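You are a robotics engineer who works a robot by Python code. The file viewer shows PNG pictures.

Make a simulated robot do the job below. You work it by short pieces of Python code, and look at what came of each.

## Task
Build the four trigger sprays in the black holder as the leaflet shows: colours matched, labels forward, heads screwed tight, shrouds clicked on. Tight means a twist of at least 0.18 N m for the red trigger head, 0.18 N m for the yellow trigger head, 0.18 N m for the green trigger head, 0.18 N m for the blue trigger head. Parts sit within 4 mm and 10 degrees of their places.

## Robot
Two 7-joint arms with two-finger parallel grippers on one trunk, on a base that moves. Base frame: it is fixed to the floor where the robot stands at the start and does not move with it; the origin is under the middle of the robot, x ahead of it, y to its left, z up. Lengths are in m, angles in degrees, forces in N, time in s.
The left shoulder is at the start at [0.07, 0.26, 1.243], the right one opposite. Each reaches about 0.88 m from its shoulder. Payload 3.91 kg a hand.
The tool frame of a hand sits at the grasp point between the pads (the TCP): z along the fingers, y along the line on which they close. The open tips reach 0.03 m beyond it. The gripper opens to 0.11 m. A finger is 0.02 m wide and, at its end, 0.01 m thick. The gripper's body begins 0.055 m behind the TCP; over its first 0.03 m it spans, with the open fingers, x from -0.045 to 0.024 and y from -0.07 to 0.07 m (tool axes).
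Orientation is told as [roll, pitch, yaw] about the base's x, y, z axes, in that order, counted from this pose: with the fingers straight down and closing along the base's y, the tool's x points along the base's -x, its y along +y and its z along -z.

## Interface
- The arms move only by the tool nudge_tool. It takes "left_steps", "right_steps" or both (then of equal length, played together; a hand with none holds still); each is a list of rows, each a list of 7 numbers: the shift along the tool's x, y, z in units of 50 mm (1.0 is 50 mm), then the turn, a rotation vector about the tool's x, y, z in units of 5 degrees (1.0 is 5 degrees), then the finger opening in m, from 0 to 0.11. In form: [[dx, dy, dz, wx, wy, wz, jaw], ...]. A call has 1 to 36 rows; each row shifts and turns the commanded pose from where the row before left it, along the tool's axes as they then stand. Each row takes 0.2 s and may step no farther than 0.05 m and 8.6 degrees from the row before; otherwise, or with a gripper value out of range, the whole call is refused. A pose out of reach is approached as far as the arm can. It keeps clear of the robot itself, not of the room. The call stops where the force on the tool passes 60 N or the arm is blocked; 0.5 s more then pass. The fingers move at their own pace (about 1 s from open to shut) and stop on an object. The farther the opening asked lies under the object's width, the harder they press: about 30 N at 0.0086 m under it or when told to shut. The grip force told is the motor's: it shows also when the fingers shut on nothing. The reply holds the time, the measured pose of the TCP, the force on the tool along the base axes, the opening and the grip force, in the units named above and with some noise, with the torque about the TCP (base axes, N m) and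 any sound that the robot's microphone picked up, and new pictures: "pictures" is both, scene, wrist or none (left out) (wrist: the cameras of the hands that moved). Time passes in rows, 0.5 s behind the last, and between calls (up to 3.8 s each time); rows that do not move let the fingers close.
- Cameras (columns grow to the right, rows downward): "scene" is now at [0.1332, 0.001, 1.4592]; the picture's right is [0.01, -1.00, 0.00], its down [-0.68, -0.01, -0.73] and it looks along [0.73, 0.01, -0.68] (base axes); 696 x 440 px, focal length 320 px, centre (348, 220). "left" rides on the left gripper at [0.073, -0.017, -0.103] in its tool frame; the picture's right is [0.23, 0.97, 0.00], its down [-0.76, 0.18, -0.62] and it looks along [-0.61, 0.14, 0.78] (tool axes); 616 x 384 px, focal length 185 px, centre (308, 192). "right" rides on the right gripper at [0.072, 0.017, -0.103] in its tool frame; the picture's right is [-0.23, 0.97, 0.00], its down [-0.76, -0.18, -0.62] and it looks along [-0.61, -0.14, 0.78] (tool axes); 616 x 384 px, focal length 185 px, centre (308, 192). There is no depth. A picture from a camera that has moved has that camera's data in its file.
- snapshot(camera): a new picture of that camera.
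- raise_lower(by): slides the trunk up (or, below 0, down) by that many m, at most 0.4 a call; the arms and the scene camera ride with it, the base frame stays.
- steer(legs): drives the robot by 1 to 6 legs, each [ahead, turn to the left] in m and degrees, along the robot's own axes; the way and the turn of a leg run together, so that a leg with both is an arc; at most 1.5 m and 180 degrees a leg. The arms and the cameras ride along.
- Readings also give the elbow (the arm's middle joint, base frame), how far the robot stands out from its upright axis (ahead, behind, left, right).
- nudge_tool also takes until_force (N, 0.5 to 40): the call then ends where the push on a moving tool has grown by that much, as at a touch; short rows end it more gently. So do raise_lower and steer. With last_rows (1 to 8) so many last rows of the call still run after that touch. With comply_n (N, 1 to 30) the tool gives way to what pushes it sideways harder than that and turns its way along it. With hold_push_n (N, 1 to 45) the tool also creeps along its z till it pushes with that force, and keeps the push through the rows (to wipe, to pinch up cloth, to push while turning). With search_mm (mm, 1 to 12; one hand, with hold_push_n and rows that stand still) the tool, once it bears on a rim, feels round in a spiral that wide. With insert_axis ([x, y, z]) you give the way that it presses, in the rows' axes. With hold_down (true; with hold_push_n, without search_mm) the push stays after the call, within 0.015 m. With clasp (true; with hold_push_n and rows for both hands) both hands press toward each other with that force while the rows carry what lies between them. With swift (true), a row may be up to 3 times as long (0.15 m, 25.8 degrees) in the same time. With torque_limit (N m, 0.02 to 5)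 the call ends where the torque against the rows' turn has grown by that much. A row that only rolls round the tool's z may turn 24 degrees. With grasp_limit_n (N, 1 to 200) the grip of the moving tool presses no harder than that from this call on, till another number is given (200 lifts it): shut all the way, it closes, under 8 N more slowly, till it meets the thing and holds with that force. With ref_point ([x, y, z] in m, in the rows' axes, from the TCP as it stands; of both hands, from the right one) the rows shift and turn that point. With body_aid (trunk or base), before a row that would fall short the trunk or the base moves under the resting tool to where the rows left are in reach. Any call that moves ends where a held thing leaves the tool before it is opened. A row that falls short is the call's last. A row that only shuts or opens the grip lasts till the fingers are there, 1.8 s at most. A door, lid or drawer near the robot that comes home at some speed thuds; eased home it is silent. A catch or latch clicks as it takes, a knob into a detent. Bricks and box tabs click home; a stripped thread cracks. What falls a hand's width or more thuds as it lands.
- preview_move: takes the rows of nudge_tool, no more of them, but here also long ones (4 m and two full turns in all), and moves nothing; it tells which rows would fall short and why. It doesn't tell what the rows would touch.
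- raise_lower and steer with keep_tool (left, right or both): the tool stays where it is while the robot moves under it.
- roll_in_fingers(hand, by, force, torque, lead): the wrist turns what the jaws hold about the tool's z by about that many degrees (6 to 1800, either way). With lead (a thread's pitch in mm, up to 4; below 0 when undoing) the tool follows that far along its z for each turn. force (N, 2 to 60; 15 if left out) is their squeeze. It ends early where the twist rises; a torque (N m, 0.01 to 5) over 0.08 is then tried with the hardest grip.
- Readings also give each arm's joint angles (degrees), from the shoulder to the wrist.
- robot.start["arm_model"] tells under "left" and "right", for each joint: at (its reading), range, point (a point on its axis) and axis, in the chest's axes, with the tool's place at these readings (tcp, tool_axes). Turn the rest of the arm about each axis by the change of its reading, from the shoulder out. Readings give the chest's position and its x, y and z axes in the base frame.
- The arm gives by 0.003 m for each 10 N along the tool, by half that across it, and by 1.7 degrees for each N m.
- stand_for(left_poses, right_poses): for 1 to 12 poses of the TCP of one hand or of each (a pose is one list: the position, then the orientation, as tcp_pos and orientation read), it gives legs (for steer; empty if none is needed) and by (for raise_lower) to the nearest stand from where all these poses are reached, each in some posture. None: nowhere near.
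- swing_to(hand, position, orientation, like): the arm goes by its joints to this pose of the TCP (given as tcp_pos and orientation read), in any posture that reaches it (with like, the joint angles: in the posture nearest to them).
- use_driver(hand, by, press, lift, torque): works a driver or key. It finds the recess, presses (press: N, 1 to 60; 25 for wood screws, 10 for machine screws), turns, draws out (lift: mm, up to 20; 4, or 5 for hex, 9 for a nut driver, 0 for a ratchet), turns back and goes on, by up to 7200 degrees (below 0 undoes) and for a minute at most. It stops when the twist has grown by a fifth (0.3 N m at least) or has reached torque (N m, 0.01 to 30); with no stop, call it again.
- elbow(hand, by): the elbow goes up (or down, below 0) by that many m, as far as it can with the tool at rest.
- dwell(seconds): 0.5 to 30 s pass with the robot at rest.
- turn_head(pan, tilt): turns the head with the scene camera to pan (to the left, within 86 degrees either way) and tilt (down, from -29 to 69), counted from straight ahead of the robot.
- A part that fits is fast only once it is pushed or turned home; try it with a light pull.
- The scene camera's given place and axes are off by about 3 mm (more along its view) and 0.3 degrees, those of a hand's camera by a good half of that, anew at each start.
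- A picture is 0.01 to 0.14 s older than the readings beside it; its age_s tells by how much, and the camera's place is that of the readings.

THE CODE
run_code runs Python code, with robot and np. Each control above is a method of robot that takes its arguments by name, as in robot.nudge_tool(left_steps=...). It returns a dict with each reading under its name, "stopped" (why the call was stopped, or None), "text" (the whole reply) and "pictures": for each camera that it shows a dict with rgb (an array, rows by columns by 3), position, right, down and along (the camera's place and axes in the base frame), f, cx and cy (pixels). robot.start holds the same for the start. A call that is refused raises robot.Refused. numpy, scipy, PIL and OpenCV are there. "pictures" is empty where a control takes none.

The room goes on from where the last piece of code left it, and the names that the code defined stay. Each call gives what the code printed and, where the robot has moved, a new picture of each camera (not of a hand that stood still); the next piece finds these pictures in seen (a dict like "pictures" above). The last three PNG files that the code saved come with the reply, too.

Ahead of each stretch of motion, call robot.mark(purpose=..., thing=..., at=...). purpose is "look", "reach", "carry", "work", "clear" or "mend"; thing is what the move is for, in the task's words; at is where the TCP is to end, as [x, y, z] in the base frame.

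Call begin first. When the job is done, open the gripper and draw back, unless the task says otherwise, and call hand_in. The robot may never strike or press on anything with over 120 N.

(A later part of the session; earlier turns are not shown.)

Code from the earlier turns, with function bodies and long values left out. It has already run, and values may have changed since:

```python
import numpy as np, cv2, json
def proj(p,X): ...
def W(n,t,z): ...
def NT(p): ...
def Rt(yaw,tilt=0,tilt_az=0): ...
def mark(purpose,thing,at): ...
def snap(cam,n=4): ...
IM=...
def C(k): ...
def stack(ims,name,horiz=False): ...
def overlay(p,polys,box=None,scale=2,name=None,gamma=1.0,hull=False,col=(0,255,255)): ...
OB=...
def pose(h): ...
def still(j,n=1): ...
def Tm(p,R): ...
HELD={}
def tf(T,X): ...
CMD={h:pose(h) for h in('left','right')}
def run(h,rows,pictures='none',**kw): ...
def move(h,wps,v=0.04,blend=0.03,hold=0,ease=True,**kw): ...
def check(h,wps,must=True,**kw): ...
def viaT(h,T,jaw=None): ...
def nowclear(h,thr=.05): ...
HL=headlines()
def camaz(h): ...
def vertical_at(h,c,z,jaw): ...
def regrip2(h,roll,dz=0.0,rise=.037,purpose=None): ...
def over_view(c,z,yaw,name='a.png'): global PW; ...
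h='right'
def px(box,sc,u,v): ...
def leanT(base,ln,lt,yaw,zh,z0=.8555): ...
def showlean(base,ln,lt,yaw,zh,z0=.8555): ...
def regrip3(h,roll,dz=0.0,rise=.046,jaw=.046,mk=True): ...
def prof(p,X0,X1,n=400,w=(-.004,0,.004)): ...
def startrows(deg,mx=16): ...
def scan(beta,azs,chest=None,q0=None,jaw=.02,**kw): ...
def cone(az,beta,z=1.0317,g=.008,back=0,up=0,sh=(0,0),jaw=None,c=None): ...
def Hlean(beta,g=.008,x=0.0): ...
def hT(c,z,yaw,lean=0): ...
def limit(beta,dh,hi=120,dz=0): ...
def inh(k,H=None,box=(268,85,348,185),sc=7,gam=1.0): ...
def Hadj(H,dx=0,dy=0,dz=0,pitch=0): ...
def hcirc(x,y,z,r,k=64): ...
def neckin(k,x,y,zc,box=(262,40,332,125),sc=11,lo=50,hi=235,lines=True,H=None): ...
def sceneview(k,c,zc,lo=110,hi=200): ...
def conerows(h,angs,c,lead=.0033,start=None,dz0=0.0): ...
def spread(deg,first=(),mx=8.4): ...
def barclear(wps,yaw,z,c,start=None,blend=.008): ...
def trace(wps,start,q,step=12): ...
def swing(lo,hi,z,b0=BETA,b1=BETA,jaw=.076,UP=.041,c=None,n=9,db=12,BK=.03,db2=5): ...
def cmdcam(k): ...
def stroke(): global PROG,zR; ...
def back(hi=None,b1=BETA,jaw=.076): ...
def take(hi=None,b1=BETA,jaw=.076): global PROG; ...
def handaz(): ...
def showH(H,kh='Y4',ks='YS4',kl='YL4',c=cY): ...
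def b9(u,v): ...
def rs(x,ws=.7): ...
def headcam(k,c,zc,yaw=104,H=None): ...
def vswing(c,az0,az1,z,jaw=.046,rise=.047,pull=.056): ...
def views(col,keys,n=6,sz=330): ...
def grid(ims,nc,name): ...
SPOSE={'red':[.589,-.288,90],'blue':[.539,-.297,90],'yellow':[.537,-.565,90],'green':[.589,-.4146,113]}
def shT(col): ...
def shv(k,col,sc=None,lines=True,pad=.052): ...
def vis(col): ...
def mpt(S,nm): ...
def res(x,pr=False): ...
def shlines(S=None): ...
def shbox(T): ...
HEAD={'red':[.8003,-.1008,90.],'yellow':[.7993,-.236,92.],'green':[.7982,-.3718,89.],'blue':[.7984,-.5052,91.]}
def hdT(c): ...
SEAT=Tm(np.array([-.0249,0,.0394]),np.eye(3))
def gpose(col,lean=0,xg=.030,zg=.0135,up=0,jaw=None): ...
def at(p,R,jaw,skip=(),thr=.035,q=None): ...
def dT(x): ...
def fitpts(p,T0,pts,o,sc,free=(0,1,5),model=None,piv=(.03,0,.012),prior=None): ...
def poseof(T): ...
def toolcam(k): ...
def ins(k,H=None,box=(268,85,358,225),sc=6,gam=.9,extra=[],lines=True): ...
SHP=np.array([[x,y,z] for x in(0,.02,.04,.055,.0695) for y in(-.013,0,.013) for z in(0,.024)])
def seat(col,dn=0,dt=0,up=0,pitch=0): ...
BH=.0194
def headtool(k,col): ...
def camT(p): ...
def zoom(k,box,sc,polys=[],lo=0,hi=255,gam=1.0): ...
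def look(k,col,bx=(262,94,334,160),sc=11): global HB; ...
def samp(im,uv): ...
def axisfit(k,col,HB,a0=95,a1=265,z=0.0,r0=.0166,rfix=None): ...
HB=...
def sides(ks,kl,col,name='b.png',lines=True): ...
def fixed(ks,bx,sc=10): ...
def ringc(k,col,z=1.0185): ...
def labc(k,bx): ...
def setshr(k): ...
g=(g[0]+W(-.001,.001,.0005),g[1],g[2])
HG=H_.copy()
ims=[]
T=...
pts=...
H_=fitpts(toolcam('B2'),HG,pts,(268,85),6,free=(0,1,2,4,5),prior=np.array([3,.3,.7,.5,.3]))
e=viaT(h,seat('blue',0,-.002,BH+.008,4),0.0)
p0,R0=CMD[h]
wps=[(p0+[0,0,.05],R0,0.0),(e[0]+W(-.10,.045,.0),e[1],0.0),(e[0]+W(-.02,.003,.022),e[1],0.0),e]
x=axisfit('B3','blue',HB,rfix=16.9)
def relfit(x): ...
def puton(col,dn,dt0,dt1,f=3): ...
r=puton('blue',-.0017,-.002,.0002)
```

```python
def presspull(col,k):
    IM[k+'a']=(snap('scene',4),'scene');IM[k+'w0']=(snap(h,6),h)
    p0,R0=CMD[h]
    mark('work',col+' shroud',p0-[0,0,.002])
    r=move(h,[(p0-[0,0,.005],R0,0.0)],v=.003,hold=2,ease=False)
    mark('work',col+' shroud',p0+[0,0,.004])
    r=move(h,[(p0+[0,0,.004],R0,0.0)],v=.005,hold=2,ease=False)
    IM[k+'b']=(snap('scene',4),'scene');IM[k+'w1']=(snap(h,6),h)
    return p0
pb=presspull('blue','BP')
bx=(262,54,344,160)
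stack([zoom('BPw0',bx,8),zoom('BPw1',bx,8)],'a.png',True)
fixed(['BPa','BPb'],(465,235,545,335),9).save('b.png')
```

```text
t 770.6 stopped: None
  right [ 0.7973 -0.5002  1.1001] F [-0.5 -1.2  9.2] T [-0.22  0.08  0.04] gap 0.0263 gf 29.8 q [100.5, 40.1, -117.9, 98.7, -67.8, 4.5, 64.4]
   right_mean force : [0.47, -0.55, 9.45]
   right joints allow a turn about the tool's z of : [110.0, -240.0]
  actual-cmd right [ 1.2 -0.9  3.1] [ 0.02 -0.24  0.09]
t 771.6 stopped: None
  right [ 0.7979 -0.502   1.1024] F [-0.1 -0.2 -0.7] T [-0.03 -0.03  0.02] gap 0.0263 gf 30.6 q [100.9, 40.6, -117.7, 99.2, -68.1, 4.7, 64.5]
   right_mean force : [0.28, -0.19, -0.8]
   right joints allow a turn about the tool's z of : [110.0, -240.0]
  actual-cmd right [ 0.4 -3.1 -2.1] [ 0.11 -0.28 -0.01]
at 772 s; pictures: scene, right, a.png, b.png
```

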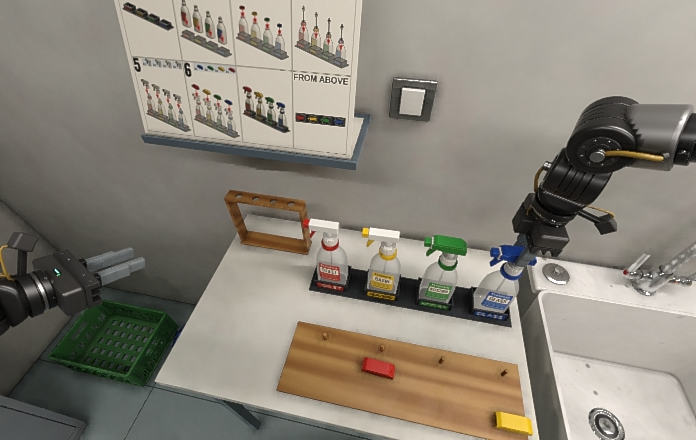

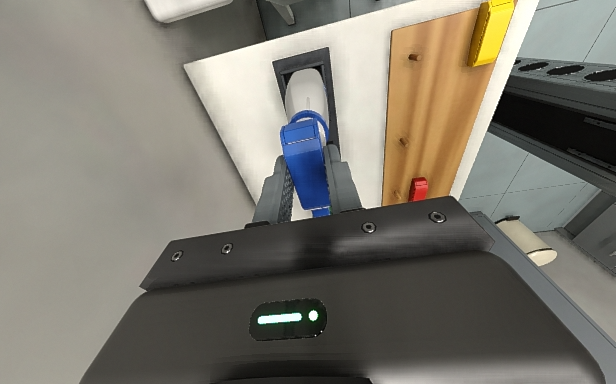

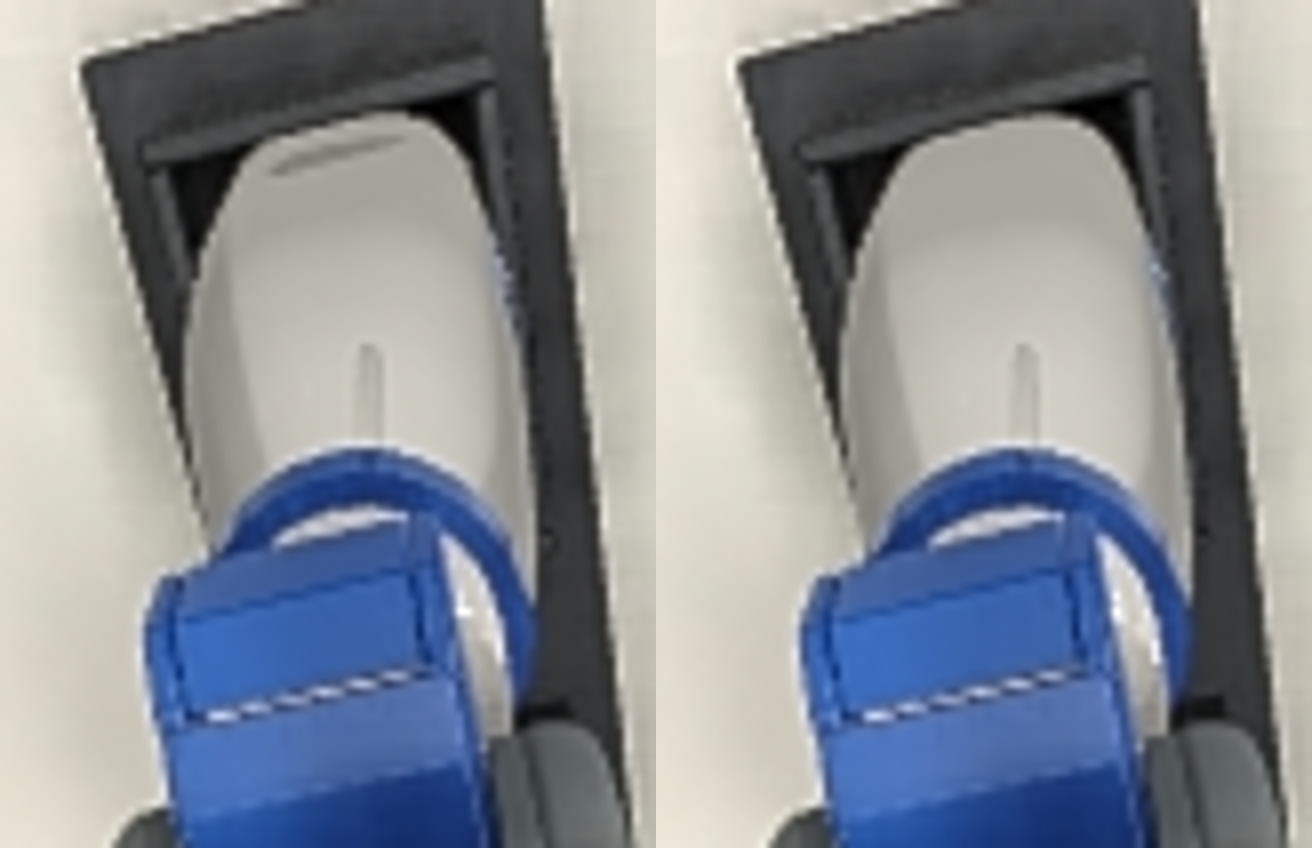

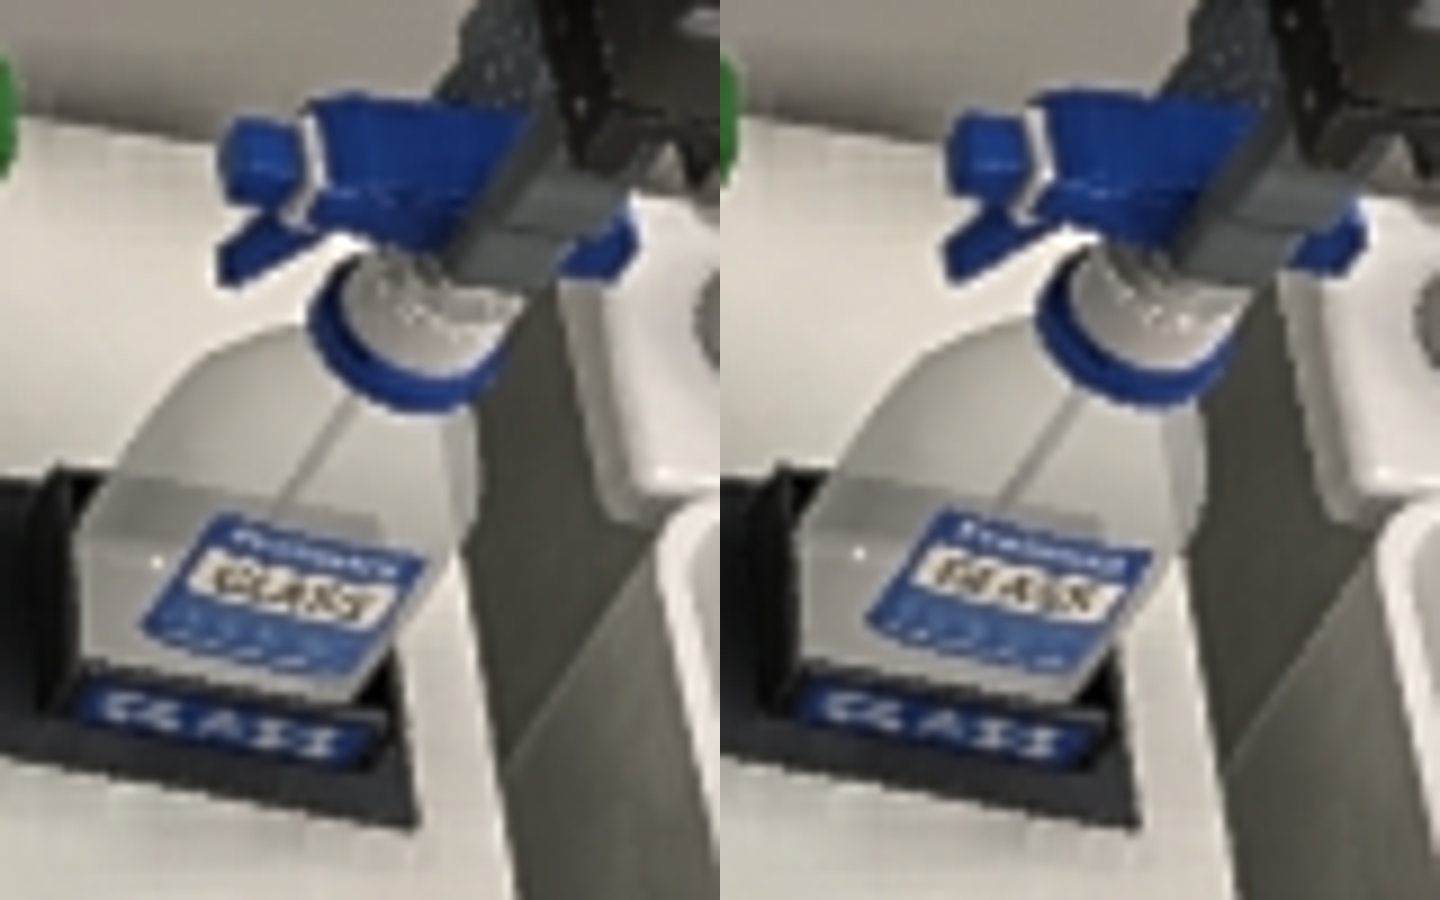

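```python
q0=[69.7,0.6,-124.2,106.7,-62.4,-29.3,113.7]
for lean in (44,46,48):
  for xg in(.022,.028):
    g=gpose('red',lean,xg=xg,zg=.0172);H=np.linalg.inv(Tm(g[0],g[1]))@shT('red')
    print(lean,xg,'grasp',at(g[0],g[1],.042,skip=('shr_red',),thr=.03))
    for up,pit in((-.002,0),(.011,0),(BH+.008,4),(BH+.02,4)):
        T=seat('red',0,-.001,up,pit)@np.linalg.inv(H);print('    up',round(up,3),at(T[:3,3],T[:3,:3],.04,skip=('top_red','bot_red'))[0])
```

```text
44 0.022 grasp ({'table': (14, 'f1'), 'board': (4, 'f1'), 'peg1': (9, 'f2')}, np.float64(0.0), array([  56.,   35., -120.,  107.,   -2.,  -18.,   51.]))
    up -0.002 {'top_yellow': (19, 'cam')}
    up 0.011 {'shelf': (27, 'motor'), 'top_yellow': (32, 'cam')}
    up 0.027 {'shelf': (20, 'motor')}
    up 0.039 {'shelf': (11, 'body'), 'leaflet': (25, 'body')}
44 0.028 grasp ({'table': (14, 'f1'), 'board': (4, 'f1'), 'peg1': (9, 'f2')}, np.float64(0.0), array([  56.,   34., -120.,  106.,   -2.,  -18.,   51.]))
    up -0.002 {'shelf': (33, 'j7'), 'top_yellow': (19, 'cam')}
    up 0.011 {'shelf': (23, 'j7'), 'top_yellow': (32, 'cam')}
    up 0.027 {'shelf': (16, 'motor'), 'leaflet': (33, 'motor')}
    up 0.039 {'shelf': (7, 'motor'), 'leaflet': (23, 'body')}
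46 0.022 grasp ({'table': (14, 'f1'), 'board': (4, 'f1'), 'peg1': (9, 'f2')}, np.float64(0.0), array([  55.,   36., -120.,  106.,    0.,  -15.,   49.]))
    up -0.002 {'top_green': (35, 'cam'), 'top_yellow': (14, 'cam')}
    up 0.011 {'shelf': (30, 'motor'), 'top_yellow': (27, 'cam')}
    up 0.027 {'shelf': (24, 'body'), 'top_yellow': (35, 'cam')}
    up 0.039 {'shelf': (13, 'body'), 'leaflet': (28, 'body')}
46 0.028 grasp ({'table': (14, 'f1'), 'board': (4, 'f1'), 'peg1': (9, 'f2')}, np.float64(0.0), array([  55.,   35., -120.,  106.,    0.,  -16.,   49.]))
    up -0.002 {'top_yellow': (14, 'cam')}
    up 0.011 {'shelf': (28, 'j7'), 'top_yellow': (27, 'cam')}
    up 0.027 {'shelf': (20, 'motor'), 'top_yellow': (35, 'cam')}
    up 0.039 {'shelf': (11, 'motor'), 'leaflet': (26, 'body')}
48 0.022 grasp ({'table': (14, 'f1'), 'board': (4, 'f1'), 'peg1': (9, 'f2')}, np.float64(0.0), array([  54.,   37., -120.,  105.,    2.,  -13.,   47.]))
    up -0.002 {'top_green': (33, 'cam'), 'top_yellow': (9, 'cam')}
    up 0.011 {'shelf': (34, 'motor'), 'top_yellow': (22, 'cam')}
    up 0.027 {'shelf': (27, 'body'), 'top_yellow': (29, 'cam')}
    up 0.039 {'shelf': (15, 'body'), 'leaflet': (32, 'body')}
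48 0.028 grasp ({'table': (14, 'f1'), 'board': (4, 'f1'), 'peg1': (9, 'f2')}, np.float64(0.0), array([  54.,   36., -120.,  105.,    2.,  -14.,   48.]))
    up -0.002 {'top_yellow': (9, 'cam')}
    up 0.011 {'shelf': (32, 'motor'), 'top_yellow': (22, 'cam')}
    up 0.027 {'shelf': (25, 'motor'), 'top_yellow': (30, 'cam')}
    up 0.039 {'shelf': (14, 'body'), 'leaflet': (29, 'body')}
at 772 s; pictures: none, as the robot has not moved
```

```python
p0,R0=CMD[h];e=(p0+W(.0003,.0005,-.0042),R0,0.0)
mark('work','blue shroud',e[0])
r=move(h,[e],v=.0025,until_force=2.5)
assert abs(r['right_contact_force'][2])<6
setshr('blue')
LR=44
p0,R0=CMD[h];g=gpose('red',LR,xg=.023,zg=.0172,up=.03,jaw=.038)
wps=[(p0+[0,0,.042],R0,.038),(p0+W(-.10,.03,.035),Rt(90,8,90),.038),(g[0]+W(.005,-.02,.06),g[1],.038),g]
mark('clear','blue shroud',wps[0][0])
r=run(h,still(.038,1));assert r['right_finger_gap']>.035;HELD.pop(h)
check(h,wps,blend=.025)
```

```text
t 772.3 stopped: None
  right [ 0.7967 -0.5009  1.1007] F [-0.1 -0.5 -1.3] T [-0.08  0.02  0.02] gap 0.0263 gf 29.8 q [100.5, 40.4, -117.7, 98.9, -67.9, 4.5, 64.4]
   right joints allow a turn about the tool's z of : [110.0, -240.0]
  actual-cmd right [-0.3 -1.6 -1. ] [ 0.06 -0.17  0.03]
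t 773.1 stopped: None
  right [ 0.7967 -0.5008  1.1006] F [ 0.9 -0.7  0.1] T [ 0.02 -0.01  0.02] gap 0.0381 gf 0.0 q [100.4, 40.3, -117.7, 98.8, -67.9, 4.5, 64.4]
   right_mean force : [-0.1, -0.05, 0.29]
   right joints allow a turn about the tool's z of : [110.0, -240.0]
  actual-cmd right [-0.2 -1.4 -1.1] [ 0.05 -0.18  0.04]
 near: {'board': (34, 'f1', 1.0), 'shr_red': (11, 'f2', 1.0), 'top_blue': (4, 'f2', 0.0), 'peg1': (14, 'f2', 1.0), 'bot_blue': (31, 'f1', 0.0)} ikerr 0.0 q [  53.   39. -110.  112.  -11.  -21.   50.]
   every row is in reach
at 773 s; pictures: scene, right
```

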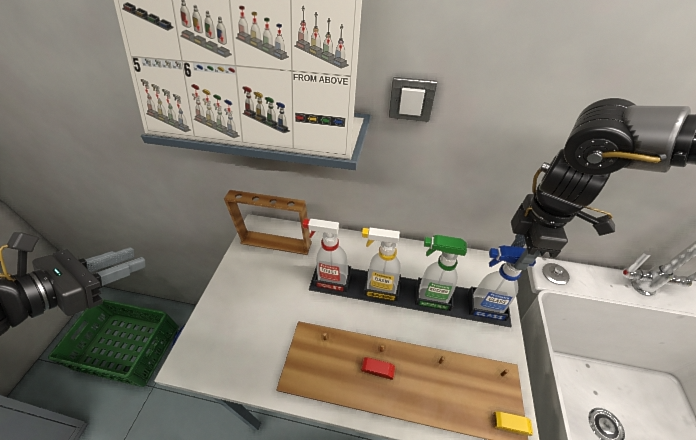

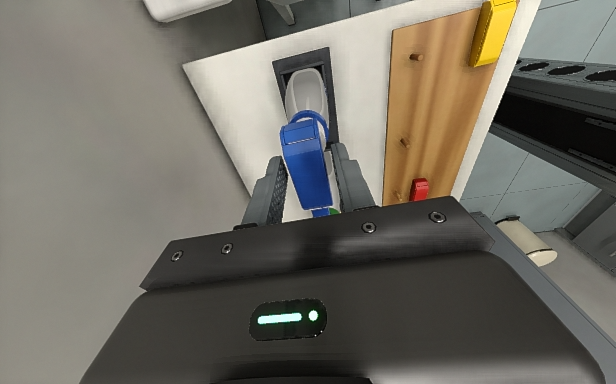

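```python
mark('reach','red shroud',g[0])
r=move(h,wps,v=.04,blend=.025,hold=1)
IM['D1']=(snap(h,5),h);IM['DS1']=(snap('scene',6),'scene')
stack([shv('D1','red',sc=10,lines=False),shv('D1','red',sc=10)],'a.png',True)
```

```text
t 776.2 stopped: None
  right [ 0.5896 -0.2794  0.9188] F [-0.3 -0.4  0.1] T [ 0.   -0.03 -0.01] gap 0.0381 gf 0.0 q [53.0, 38.9, -109.7, 111.7, -10.9, -20.4, 50.2]
   right joints allow a turn about the tool's z of : [130.0, -230.0]
  actual-cmd right [ 0.1 -1.6  0.2] [-0.03 -0.07 -0.07]
D1 red (264, 77, 333, 166) 10
D1 red (264, 77, 333, 166) 10
at 776 s; pictures: scene, right, a.png
```

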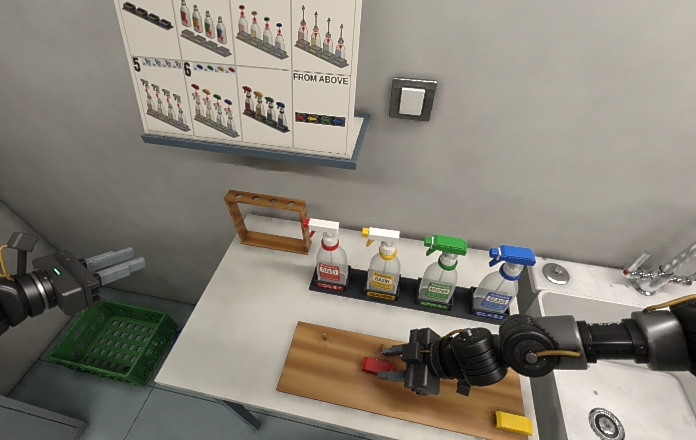

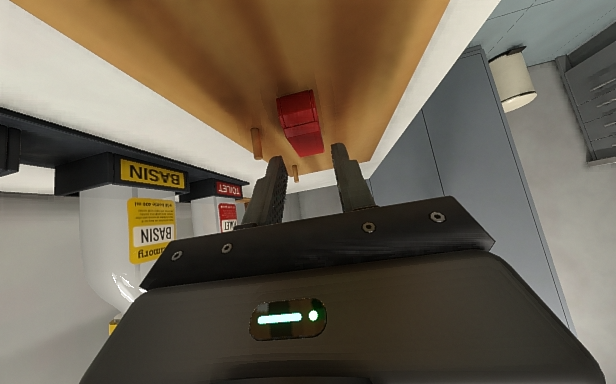

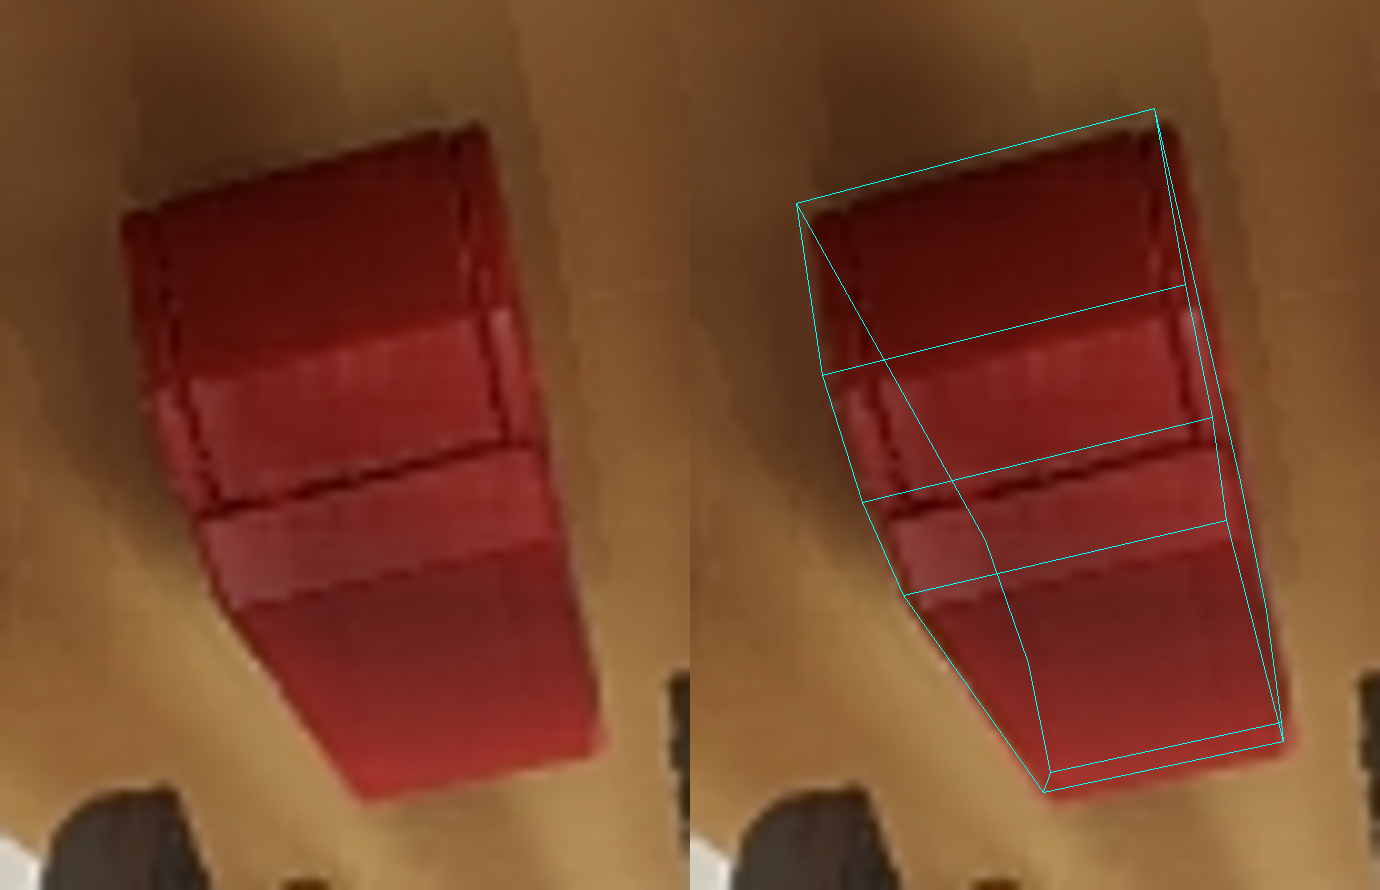

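```python
pts={'A-':(120,217),'A+':(483,124),'Ai-':(158,205),'Ai+':(452,132),'Bi-':(182,380),'Bi+':(483,312),'Ci-':(215,512),'Ci+':(508,440),'D-':(230,608),'D+':(553,538),'E-':(362,797),'E+':(598,750)}
T1=fitpts(C('D1'),shT('red'),pts,(264,77),10)
T2=fitpts(C('D1'),shT('red'),pts,(264,77),10,free=(0,1,2,5))
print(poseof(T1),poseof(T2),NT(T2[:3,3]))
```

```text
fit {'x': np.float64(2.13), 'y': np.float64(0.53), 'Y': np.float64(-0.59)} rms px 0.44 sd [0.13 0.11 0.23]
fit {'x': np.float64(0.01), 'y': np.float64(0.79), 'z': np.float64(1.34), 'Y': np.float64(-0.61)} rms px 0.31 sd [0.5  0.12 0.3  0.23]
[np.float64(0.5870546418125533), np.float64(-0.28472019619052047), np.float64(87.51098943744715)] [np.float64(0.5867182637188387), np.float64(-0.2868349378830596), np.float64(87.49338660660928)] [ 0.5867 -0.2868  0.8603]
at 776 s; pictures: none, as the robot has not moved
```

```python
SPOSE['red']=poseof(T2)
g=gpose('red',LR,xg=.023,zg=.0172,up=.0012,jaw=.038);g=(g[0]+W(-.0003,.001,0),g[1],g[2])
mark('reach','red shroud',g[0])
r=move(h,[g],v=.013,hold=1)
assert not r['stopped'] and np.linalg.norm(r['right_contact_force'])<2.5
r=run(h,still(0.0,1))
IM['D2']=(snap(h,5),h)
HELD[h]=np.linalg.inv(Tm(*pose(h)))@T2;print(HELD[h].round(4))
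stack([ins('D2',lines=False,box=(268,110,348,200),sc=9,gam=.7),ins('D2',box=(268,110,348,200),sc=9,gam=.7)],'a.png',True)
```

```text
t 777.1 stopped: None
  right [ 0.5872 -0.2774  0.8914] F [-0.2 -0.   0.5] T [0.02 0.01 0.01] gap 0.0381 gf 0.1 q [49.7, 37.3, -109.6, 106.7, -8.5, -18.4, 47.5]
   right joints allow a turn about the tool's z of : [130.0, -230.0]
  actual-cmd right [ 2.2 -0.7 -0.6] [-0.05 -0.11  0.04]
t 777.7 stopped: None
  right [ 0.5872 -0.2773  0.8911] F [-0.   0.3  0.6] T [ 0.02  0.   -0.01] gap 0.0262 gf 30.1 q [49.6, 37.3, -109.6, 106.7, -8.5, -18.4, 47.5]
   right_mean force : [-0.22, -0.27, 0.17]
   right joints allow a turn about the tool's z of : [130.0, -230.0]
  actual-cmd right [ 2.3 -0.6 -1. ] [-0.08 -0.12  0.02]
[[-0.7202 -0.0018 -0.6937  0.028 ]
 [-0.0004  1.     -0.0021  0.002 ]
 [ 0.6937 -0.0013 -0.7202  0.0163]
 [ 0.      0.      0.      1.    ]]
at 778 s; pictures: scene, right, a.png
```

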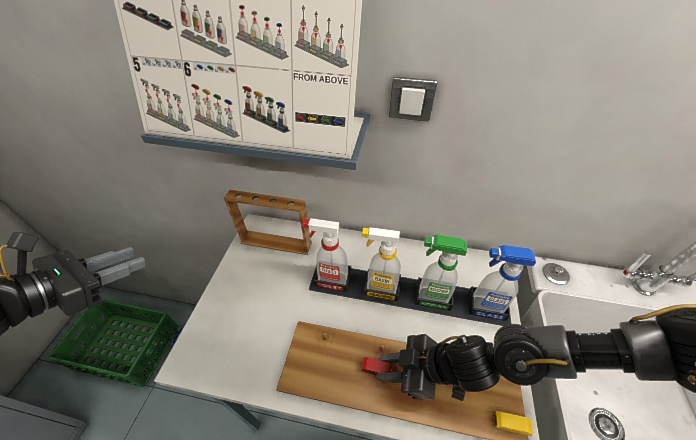

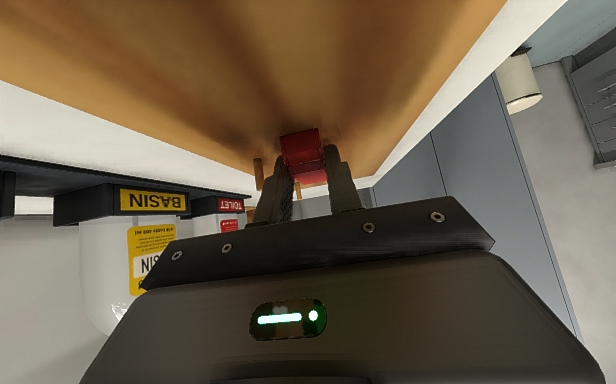

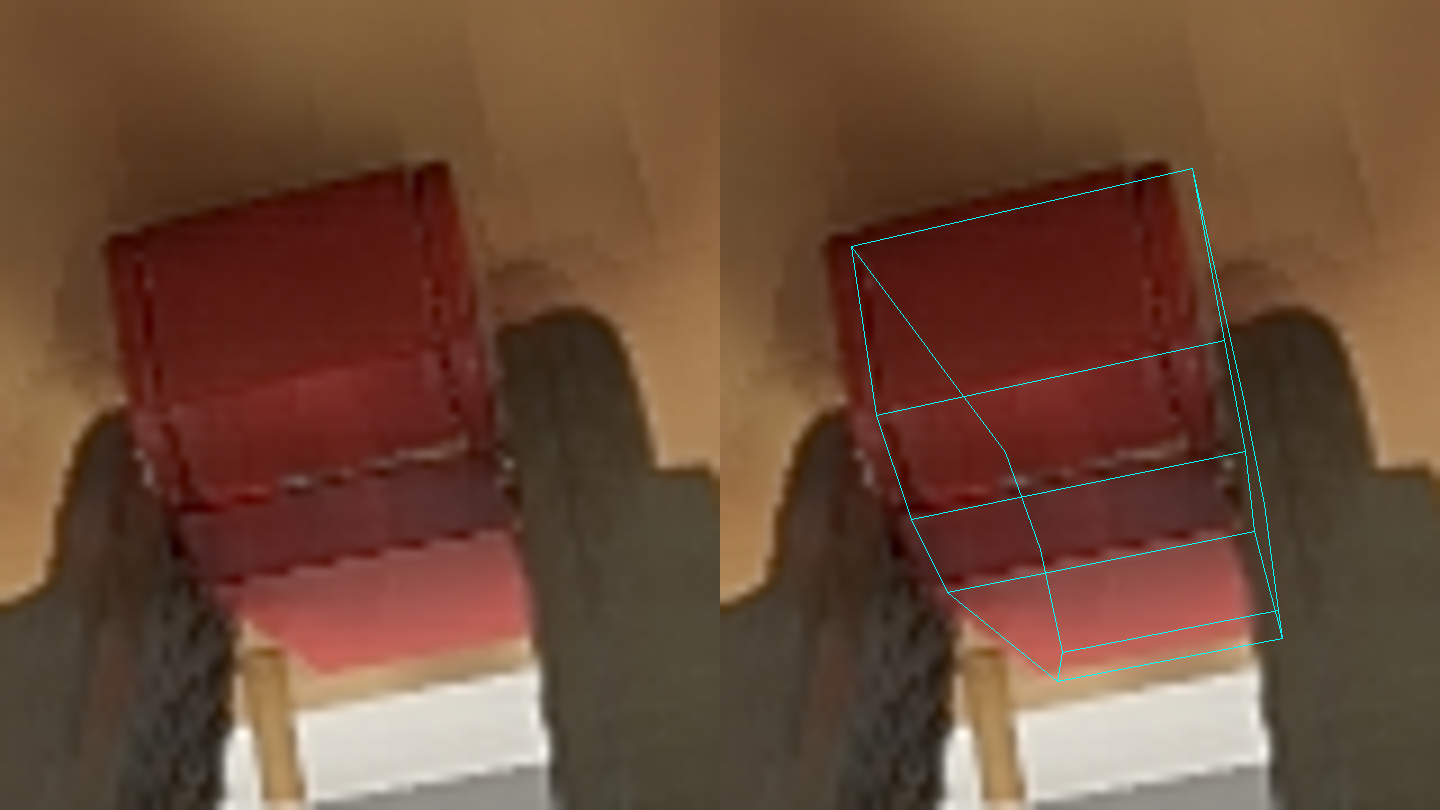

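```python
pts={'A-':(104,238),'A+':(447,160),'Ai-':(140,231),'Ai+':(412,168),'Bi-':(160,408),'Bi+':(441,343),'Ci-':(195,510),'Ci+':(463,447),'D-':(216,590),'D+':(510,528),'E-':(325,673),'E+':(533,635)}
H_=fitpts(toolcam('D2'),HELD[h],pts,(268,110),9,free=(0,1,2,4,5),prior=np.array([1.5,3,1.5,.5,.5]));print(H_.round(4));HELD[h]=H_
e=viaT(h,seat('red',0,-.002,BH+.008,4),0.0);p0,R0=CMD[h]
Rm=viaT(h,seat('red',0,-.002,0,2))[1]
wps=[(p0+[0,0,.05],R0,0.0),(e[0]+W(-.11,-.03,-.01),Rm,0.0),(e[0]+W(-.03,-.003,.008),e[1],0.0),e]
check(h,wps,held=tf(HELD[h],SHP),skip=('shr_red','board','table'),blend=.025,thr=.045)
stack([ins('D2',box=(268,110,348,200),sc=9,gam=.7)],'a.png',True)
ims=[]
for k in ['DS1','BS1','GS1']:
    p=C(k);T=hdT('red');uv=proj(p,tf(T,np.array([[.02,0,.035]]))[0]);ims.append(overlay(p,[tf(T,x) for x in HL[3:]],(uv[0]-22,uv[1]-18,uv[0]+22,uv[1]+12),12,None,1.5))
stack(ims,'b.png',True)
```

```text
fit {'x': np.float64(-0.32), 'y': np.float64(-1.84), 'z': np.float64(-0.86), 'P': np.float64(0.24), 'Y': np.float64(-0.11)} rms px 0.49 sd [0.51 0.12 0.19 0.24 0.21]
[[-0.7174 -0.0031 -0.6967  0.0288]
 [-0.0022  1.     -0.0021  0.0002]
 [ 0.6967  0.     -0.7174  0.0166]
 [ 0.      0.      0.      1.    ]]
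 near: {'shelf': (18, 'body', 0.92), 'top_red': (10, 'held', 1.0), 'top_yellow': (39, 'cam', 1.0), 'peg1': (28, 'held', 0.0), 'leaflet': (33, 'body', 0.92)} ikerr 0.0 q [ 82.  18. -98.  85. -33.   6.  75.]
   every row is in reach
at 778 s; pictures: scene, a.png, b.png
```

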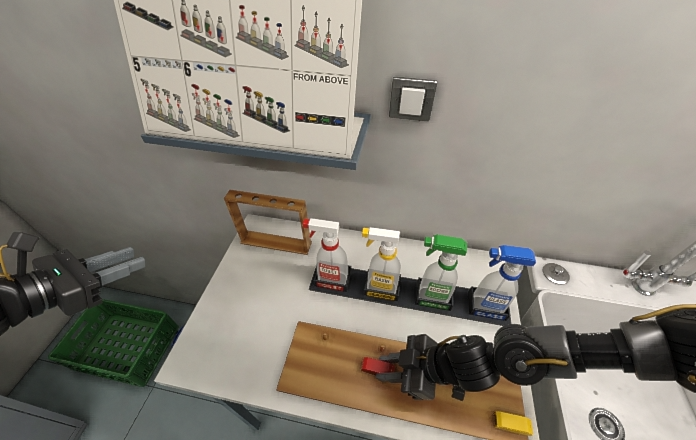

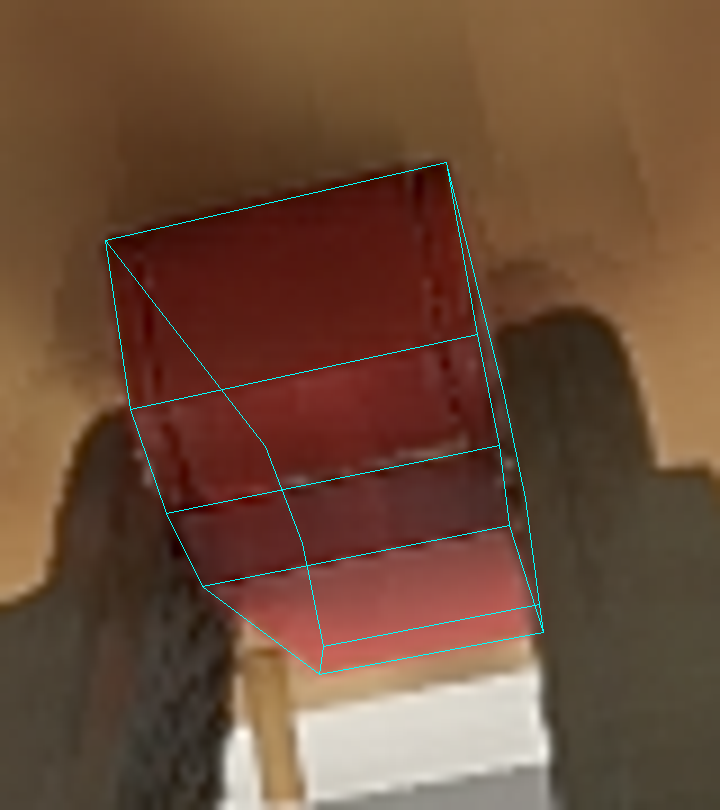

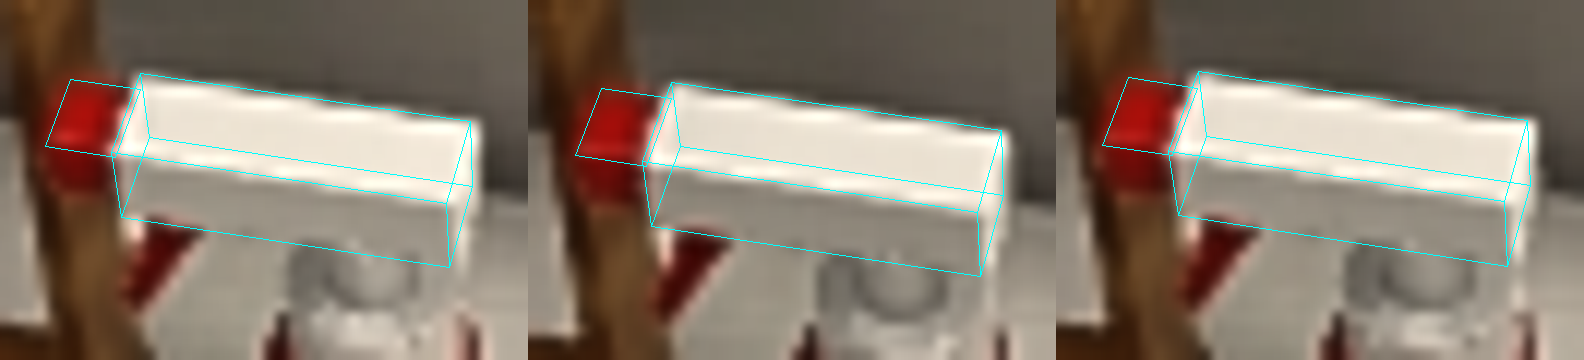

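```python
def baryaw(k,col,y=-.0095,z=.0595):
    p=C(k);T=hdT(col);im=p['f32'];xs=np.linspace(-.013,.039,40);yy=np.linspace(y-.007,y+.007,71);E=[]
    for x in xs:
        uv=proj(p,tf(T,np.c_[np.full(71,x),yy,np.full(71,z)]));s=samp(im,uv).mean(1);g=np.gradient(s)*(-np.sign(y));i=np.argmax(g);w=np.clip(g,0,None)*(abs(np.arange(71)-i)<16);E.append((w*yy).sum()/w.sum())
    a,b=np.polyfit(xs,E,1);return round(HEAD[col][2]+np.degrees(a),2),round((b-y)*1000,2)
for col,ks in dict(red=['DS1','BS1','GS1','GS3','GS7','BS4' if 'BS4' in IM else 'BPa','BPb'],yellow=['DS1','BS1','GS1','GS3','GS7','BPa','BPb'],green=['SS0','GS1'],blue=['SS0','GS3','GS7','GS9']).items():
    print(col,[baryaw(k,col) for k in ks]);print('   near',[baryaw(k,col,.0095) for k in ks])
```

```text
red [(np.float64(90.28), np.float64(1.06)), (np.float64(90.45), np.float64(1.17)), (np.float64(90.32), np.float64(1.2)), (np.float64(90.25), np.float64(1.28)), (np.float64(90.34), np.float64(1.15)), (np.float64(90.24), np.float64(1.15)), (np.float64(90.21), np.float64(1.1))]
   near [(np.float64(90.42), np.float64(2.13)), (np.float64(90.63), np.float64(2.09)), (np.float64(90.55), np.float64(2.17)), (np.float64(90.29), np.float64(2.54)), (np.float64(90.21), np.float64(2.32)), (np.float64(90.58), np.float64(2.2)), (np.float64(90.58), np.float64(2.11))]
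yellow [(np.float64(91.12), np.float64(0.11)), (np.float64(91.02), np.float64(0.27)), (np.float64(91.03), np.float64(0.23)), (np.float64(91.07), np.float64(0.44)), (np.float64(90.98), np.float64(0.36)), (np.float64(90.87), np.float64(0.26)), (np.float64(90.91), np.float64(0.18))]
   near [(np.float64(91.26), np.float64(1.23)), (np.float64(91.58), np.float64(1.06)), (np.float64(91.32), np.float64(1.15)), (np.float64(91.11), np.float64(1.78)), (np.float64(91.45), np.float64(1.71)), (np.float64(91.41), np.float64(1.19)), (np.float64(91.37), np.float64(1.13))]
green [(np.float64(88.66), np.float64(0.5)), (np.float64(88.51), np.float64(0.57))]
   near [(np.float64(88.78), np.float64(1.66)), (np.float64(88.6), np.float64(1.42))]
blue [(np.float64(91.39), np.float64(1.67)), (np.float64(91.28), np.float64(1.81)), (np.float64(91.12), np.float64(1.81)), (np.float64(91.28), np.float64(1.73))]
   near [(np.float64(91.18), np.float64(2.94)), (np.float64(91.57), np.float64(2.84)), (np.float64(91.37), np.float64(2.83)), (np.float64(91.57), np.float64(2.75))]
at 778 s; pictures: none, as the robot has not moved
```

```python
HEAD['red']=[.7998,-.1008,90.4];HEAD['yellow']=[.7995,-.236,91.2]
e=viaT(h,seat('red',0,-.002,BH+.008,4),0.0);p0,R0=CMD[h]
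Rm=viaT(h,seat('red',0,-.002,0,2))[1]
wps=[(p0+[0,0,.05],R0,0.0),(e[0]+W(-.11,-.03,-.01),Rm,0.0),(e[0]+W(-.03,-.003,.007),e[1],0.0),e]
mark('carry','red shroud',viaT(h,seat('red',up=.002))[0])
r=move(h,wps,v=.03,blend=.025,hold=2);OB.pop('shr_red')
look('D3','red',bx=(266,66,338,190),sc=8);nowclear(h)
IM['DS3']=(snap('scene',4),'scene');IM['DL3']=(snap('left',4),'left')
stack([sides('DS3','DL3','red',None,False),sides('DS3','DL3','red',None)],'b.png')
```

```text
t 781.2 stopped: None
  right [ 0.8009 -0.1222  1.1227] F [-0.1  0.  -0.7] T [-0.01 -0.02  0.01] gap 0.0262 gf 29.7 q [81.6, 17.7, -97.4, 84.3, -32.9, 7.1, 74.1]
   right_mean force : [-0.19, 0.08, -0.19]
   right joints allow a turn about the tool's z of : [120.0, -270.0]
  actual-cmd right [-0.1 -2.2  0.2] [0.07 0.08 0.17]
shroud vs seat (model) mm [-4.1  0.1 27. ] rot [ 0.1 -4.1  0.2]
{'shelf': (21, 'motor'), 'top_green': (45, 'cam'), 'top_red': (14, 'f2'), 'top_yellow': (39, 'cam'), 'leaflet': (37, 'body')}
at 781 s; pictures: scene, right, a.png, b.png
```

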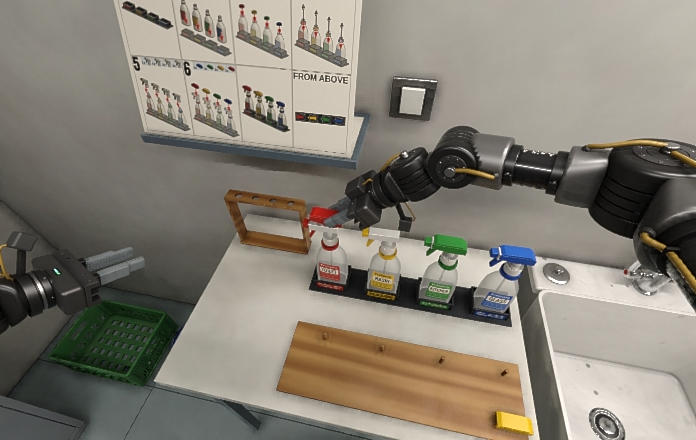

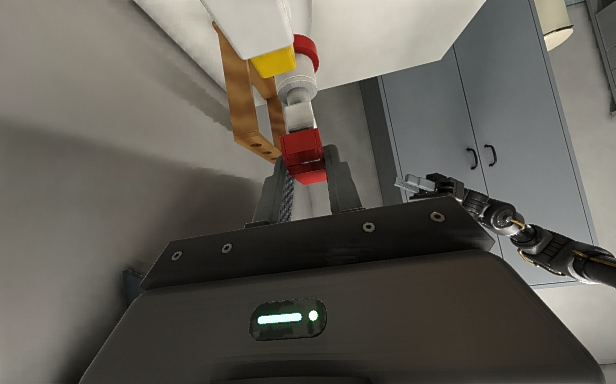

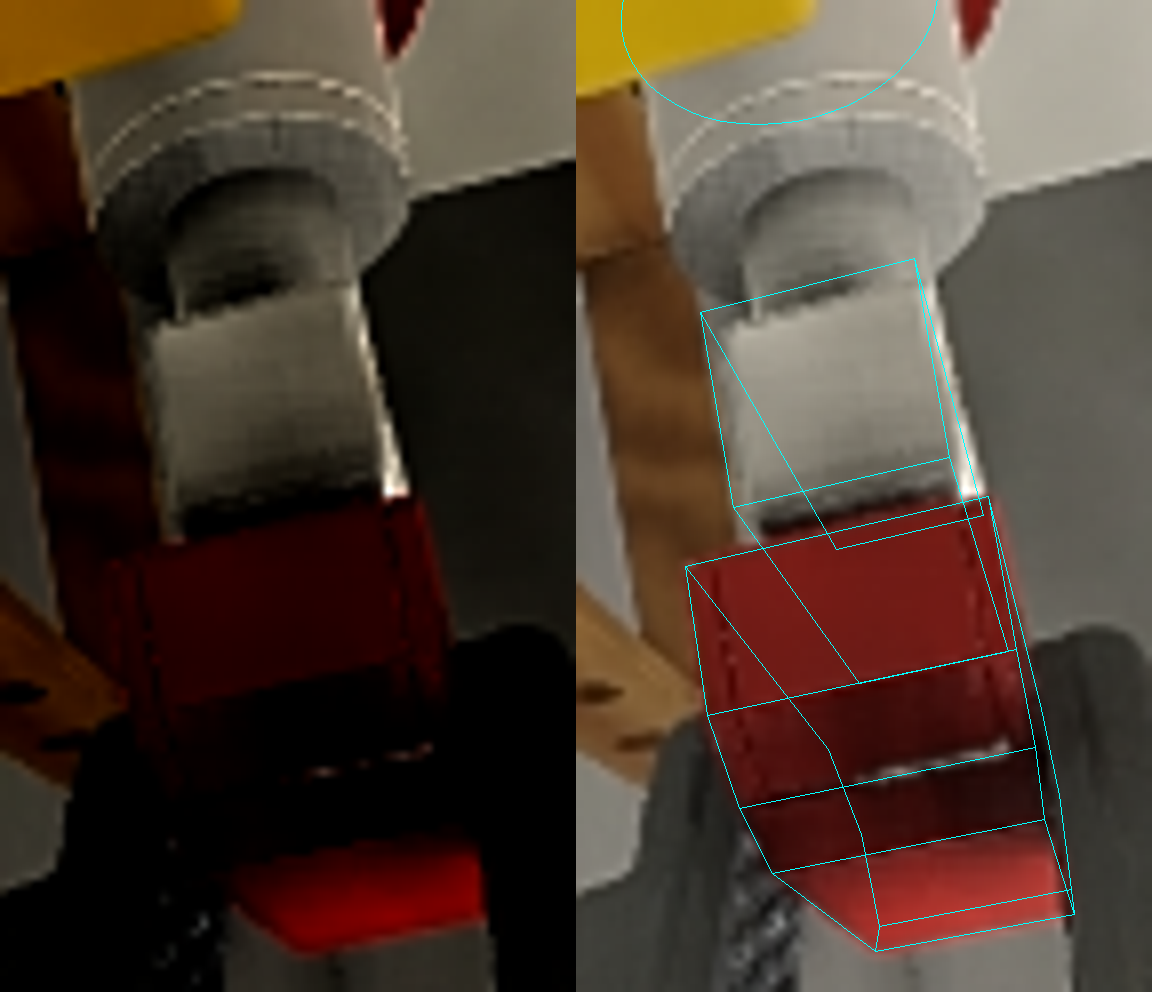

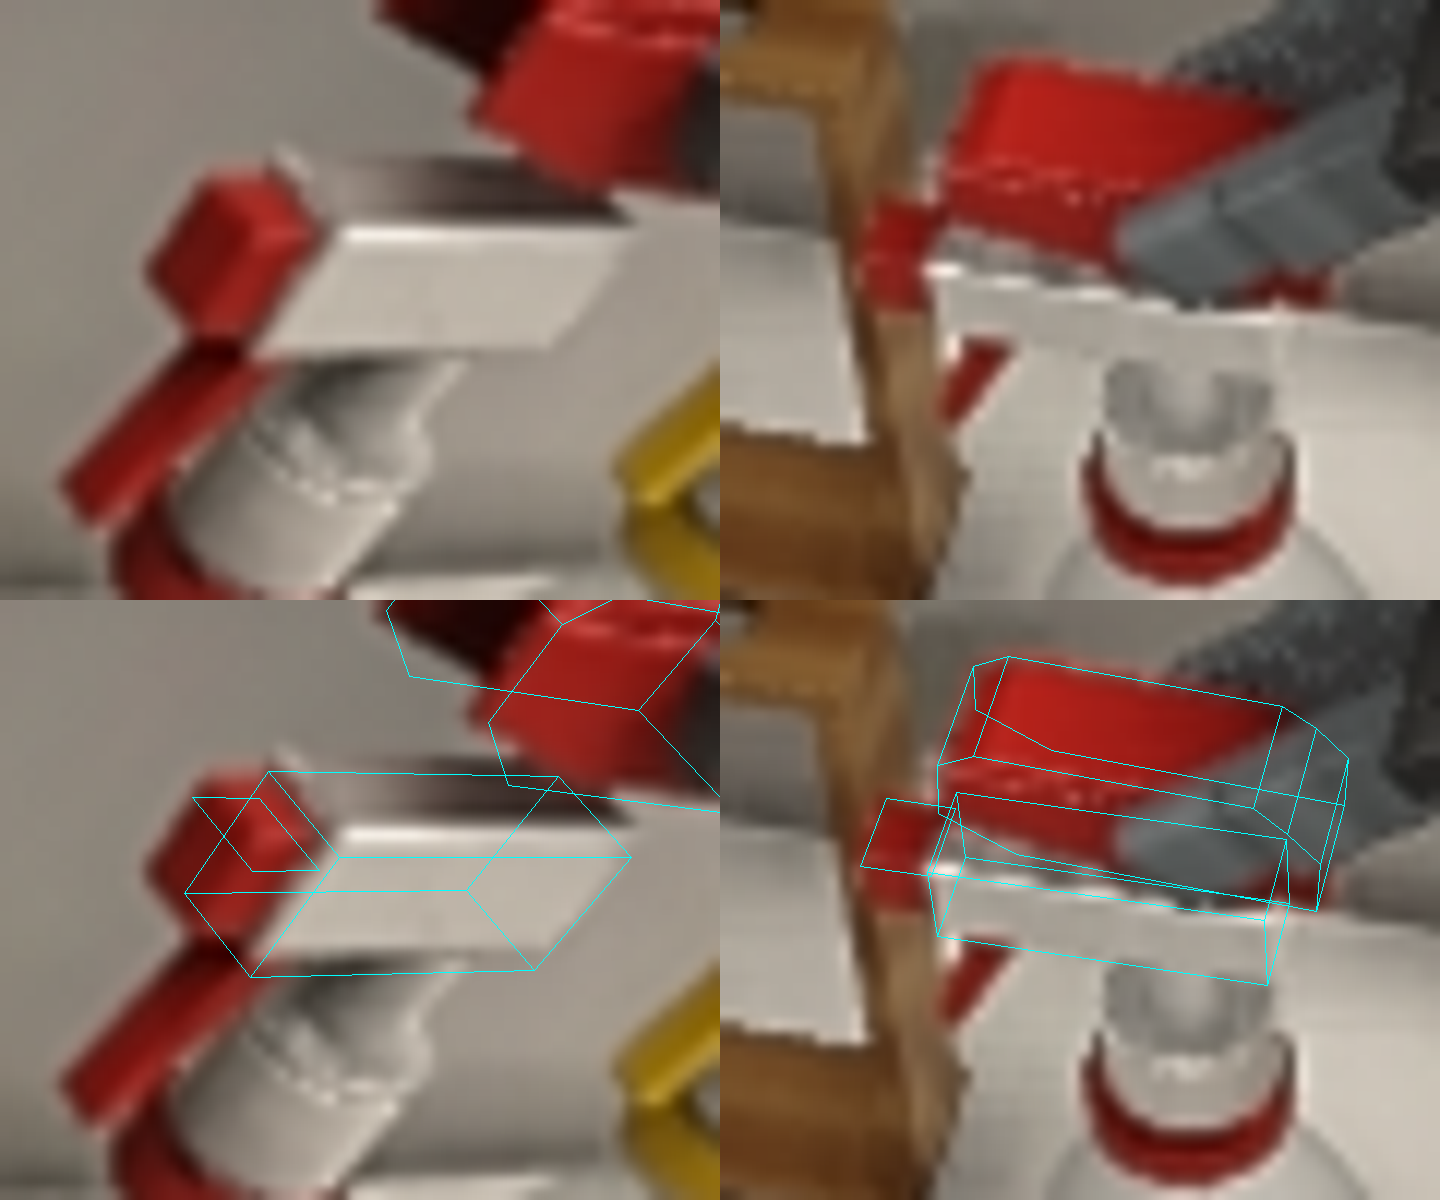

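```python
HB2=HB@dT([0,.001,.002,0,0,0])
bx=(272,68,326,140)
stack([zoom('D3',bx,13,lo=20,hi=230),zoom('D3',bx,13,[tf(HB2,x) for x in HL[1:9]]+[tf(HELD[h],x) for x in shlines()],lo=20,hi=230)],'a.png',True)
p=toolcam('D3');yy=np.linspace(-.015,.015,61)
for z in(.044,.049,.054):
    s=samp(p['f32'],proj(p,tf(HB2,np.c_[np.full(61,-.0185),yy,np.full(61,z)])));print(z,np.round(s[:,2]).astype(int).tolist())
for z in(.003,.007):
    s=samp(p['f32'],proj(p,tf(HELD[h],np.c_[np.zeros(61),yy,np.full(61,z)])));print('shroud',z,np.round(s[:,0]).astype(int).tolist());print('   g',np.round(s[:,1]).astype(int).tolist())
```

```text
0.044 [34, 34, 34, 34, 34, 33, 36, 48, 70, 91, 106, 115, 121, 133, 140, 143, 143, 143, 143, 144, 144, 145, 144, 144, 144, 143, 142, 142, 142, 140, 139, 138, 137, 135, 135, 135, 135, 134, 133, 132, 132, 132, 132, 132, 132, 132, 133, 148, 160, 166, 176, 137, 73, 73, 76, 79, 79, 80, 80, 80, 79]
0.049 [22, 23, 24, 24, 25, 26, 29, 37, 69, 91, 96, 116, 130, 134, 135, 134, 133, 133, 132, 132, 131, 130, 130, 129, 128, 127, 126, 126, 126, 126, 126, 127, 126, 125, 124, 126, 127, 126, 127, 128, 129, 131, 132, 133, 134, 133, 132, 132, 131, 141, 174, 139, 92, 68, 73, 77, 78, 78, 78, 79, 79]
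0.054 [32, 33, 34, 35, 35, 37, 38, 45, 78, 97, 107, 119, 119, 113, 116, 117, 116, 115, 115, 114, 113, 113, 113, 110, 109, 108, 103, 103, 104, 101, 100, 100, 101, 100, 100, 102, 104, 106, 107, 107, 110, 114, 112, 112, 114, 115, 117, 120, 118, 135, 166, 197, 145, 79, 71, 74, 77, 78, 78, 79, 80]
shroud 0.003 [102, 103, 105, 110, 105, 107, 113, 117, 105, 99, 114, 117, 117, 117, 118, 118, 119, 119, 119, 119, 120, 120, 120, 120, 120, 118, 118, 118, 117, 116, 115, 115, 114, 114, 114, 113, 113, 113, 113, 113, 112, 113, 113, 114, 115, 115, 116, 116, 116, 113, 103, 97, 110, 120, 122, 122, 126, 127, 113, 100, 95]
   g [68, 67, 65, 62, 43, 32, 30, 32, 21, 16, 31, 30, 29, 28, 28, 29, 29, 29, 29, 29, 29, 29, 29, 29, 29, 28, 28, 28, 28, 27, 27, 27, 27, 27, 27, 27, 27, 28, 28, 27, 27, 27, 27, 27, 28, 28, 28, 28, 29, 31, 24, 19, 27, 29, 29, 33, 53, 80, 88, 90, 92]
shroud 0.007 [95, 100, 105, 112, 106, 101, 105, 107, 103, 102, 106, 110, 112, 112, 113, 113, 113, 115, 116, 116, 115, 116, 116, 116, 115, 115, 114, 114, 114, 114, 114, 113, 113, 113, 113, 113, 113, 113, 114, 114, 114, 114, 114, 114, 115, 115, 115, 115, 115, 115, 115, 113, 110, 116, 118, 118, 118, 131, 120, 107, 100]
   g [61, 64, 65, 64, 46, 30, 28, 29, 27, 28, 29, 29, 28, 27, 27, 27, 28, 28, 29, 29, 28, 28, 28, 28, 27, 27, 27, 27, 28, 28, 28, 28, 28, 28, 28, 27, 27, 28, 28, 28, 28, 28, 28, 28, 28, 28, 28, 28, 27, 29, 30, 28, 24, 26, 27, 30, 41, 76, 89, 93, 95]
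at 781 s; pictures: a.png
```

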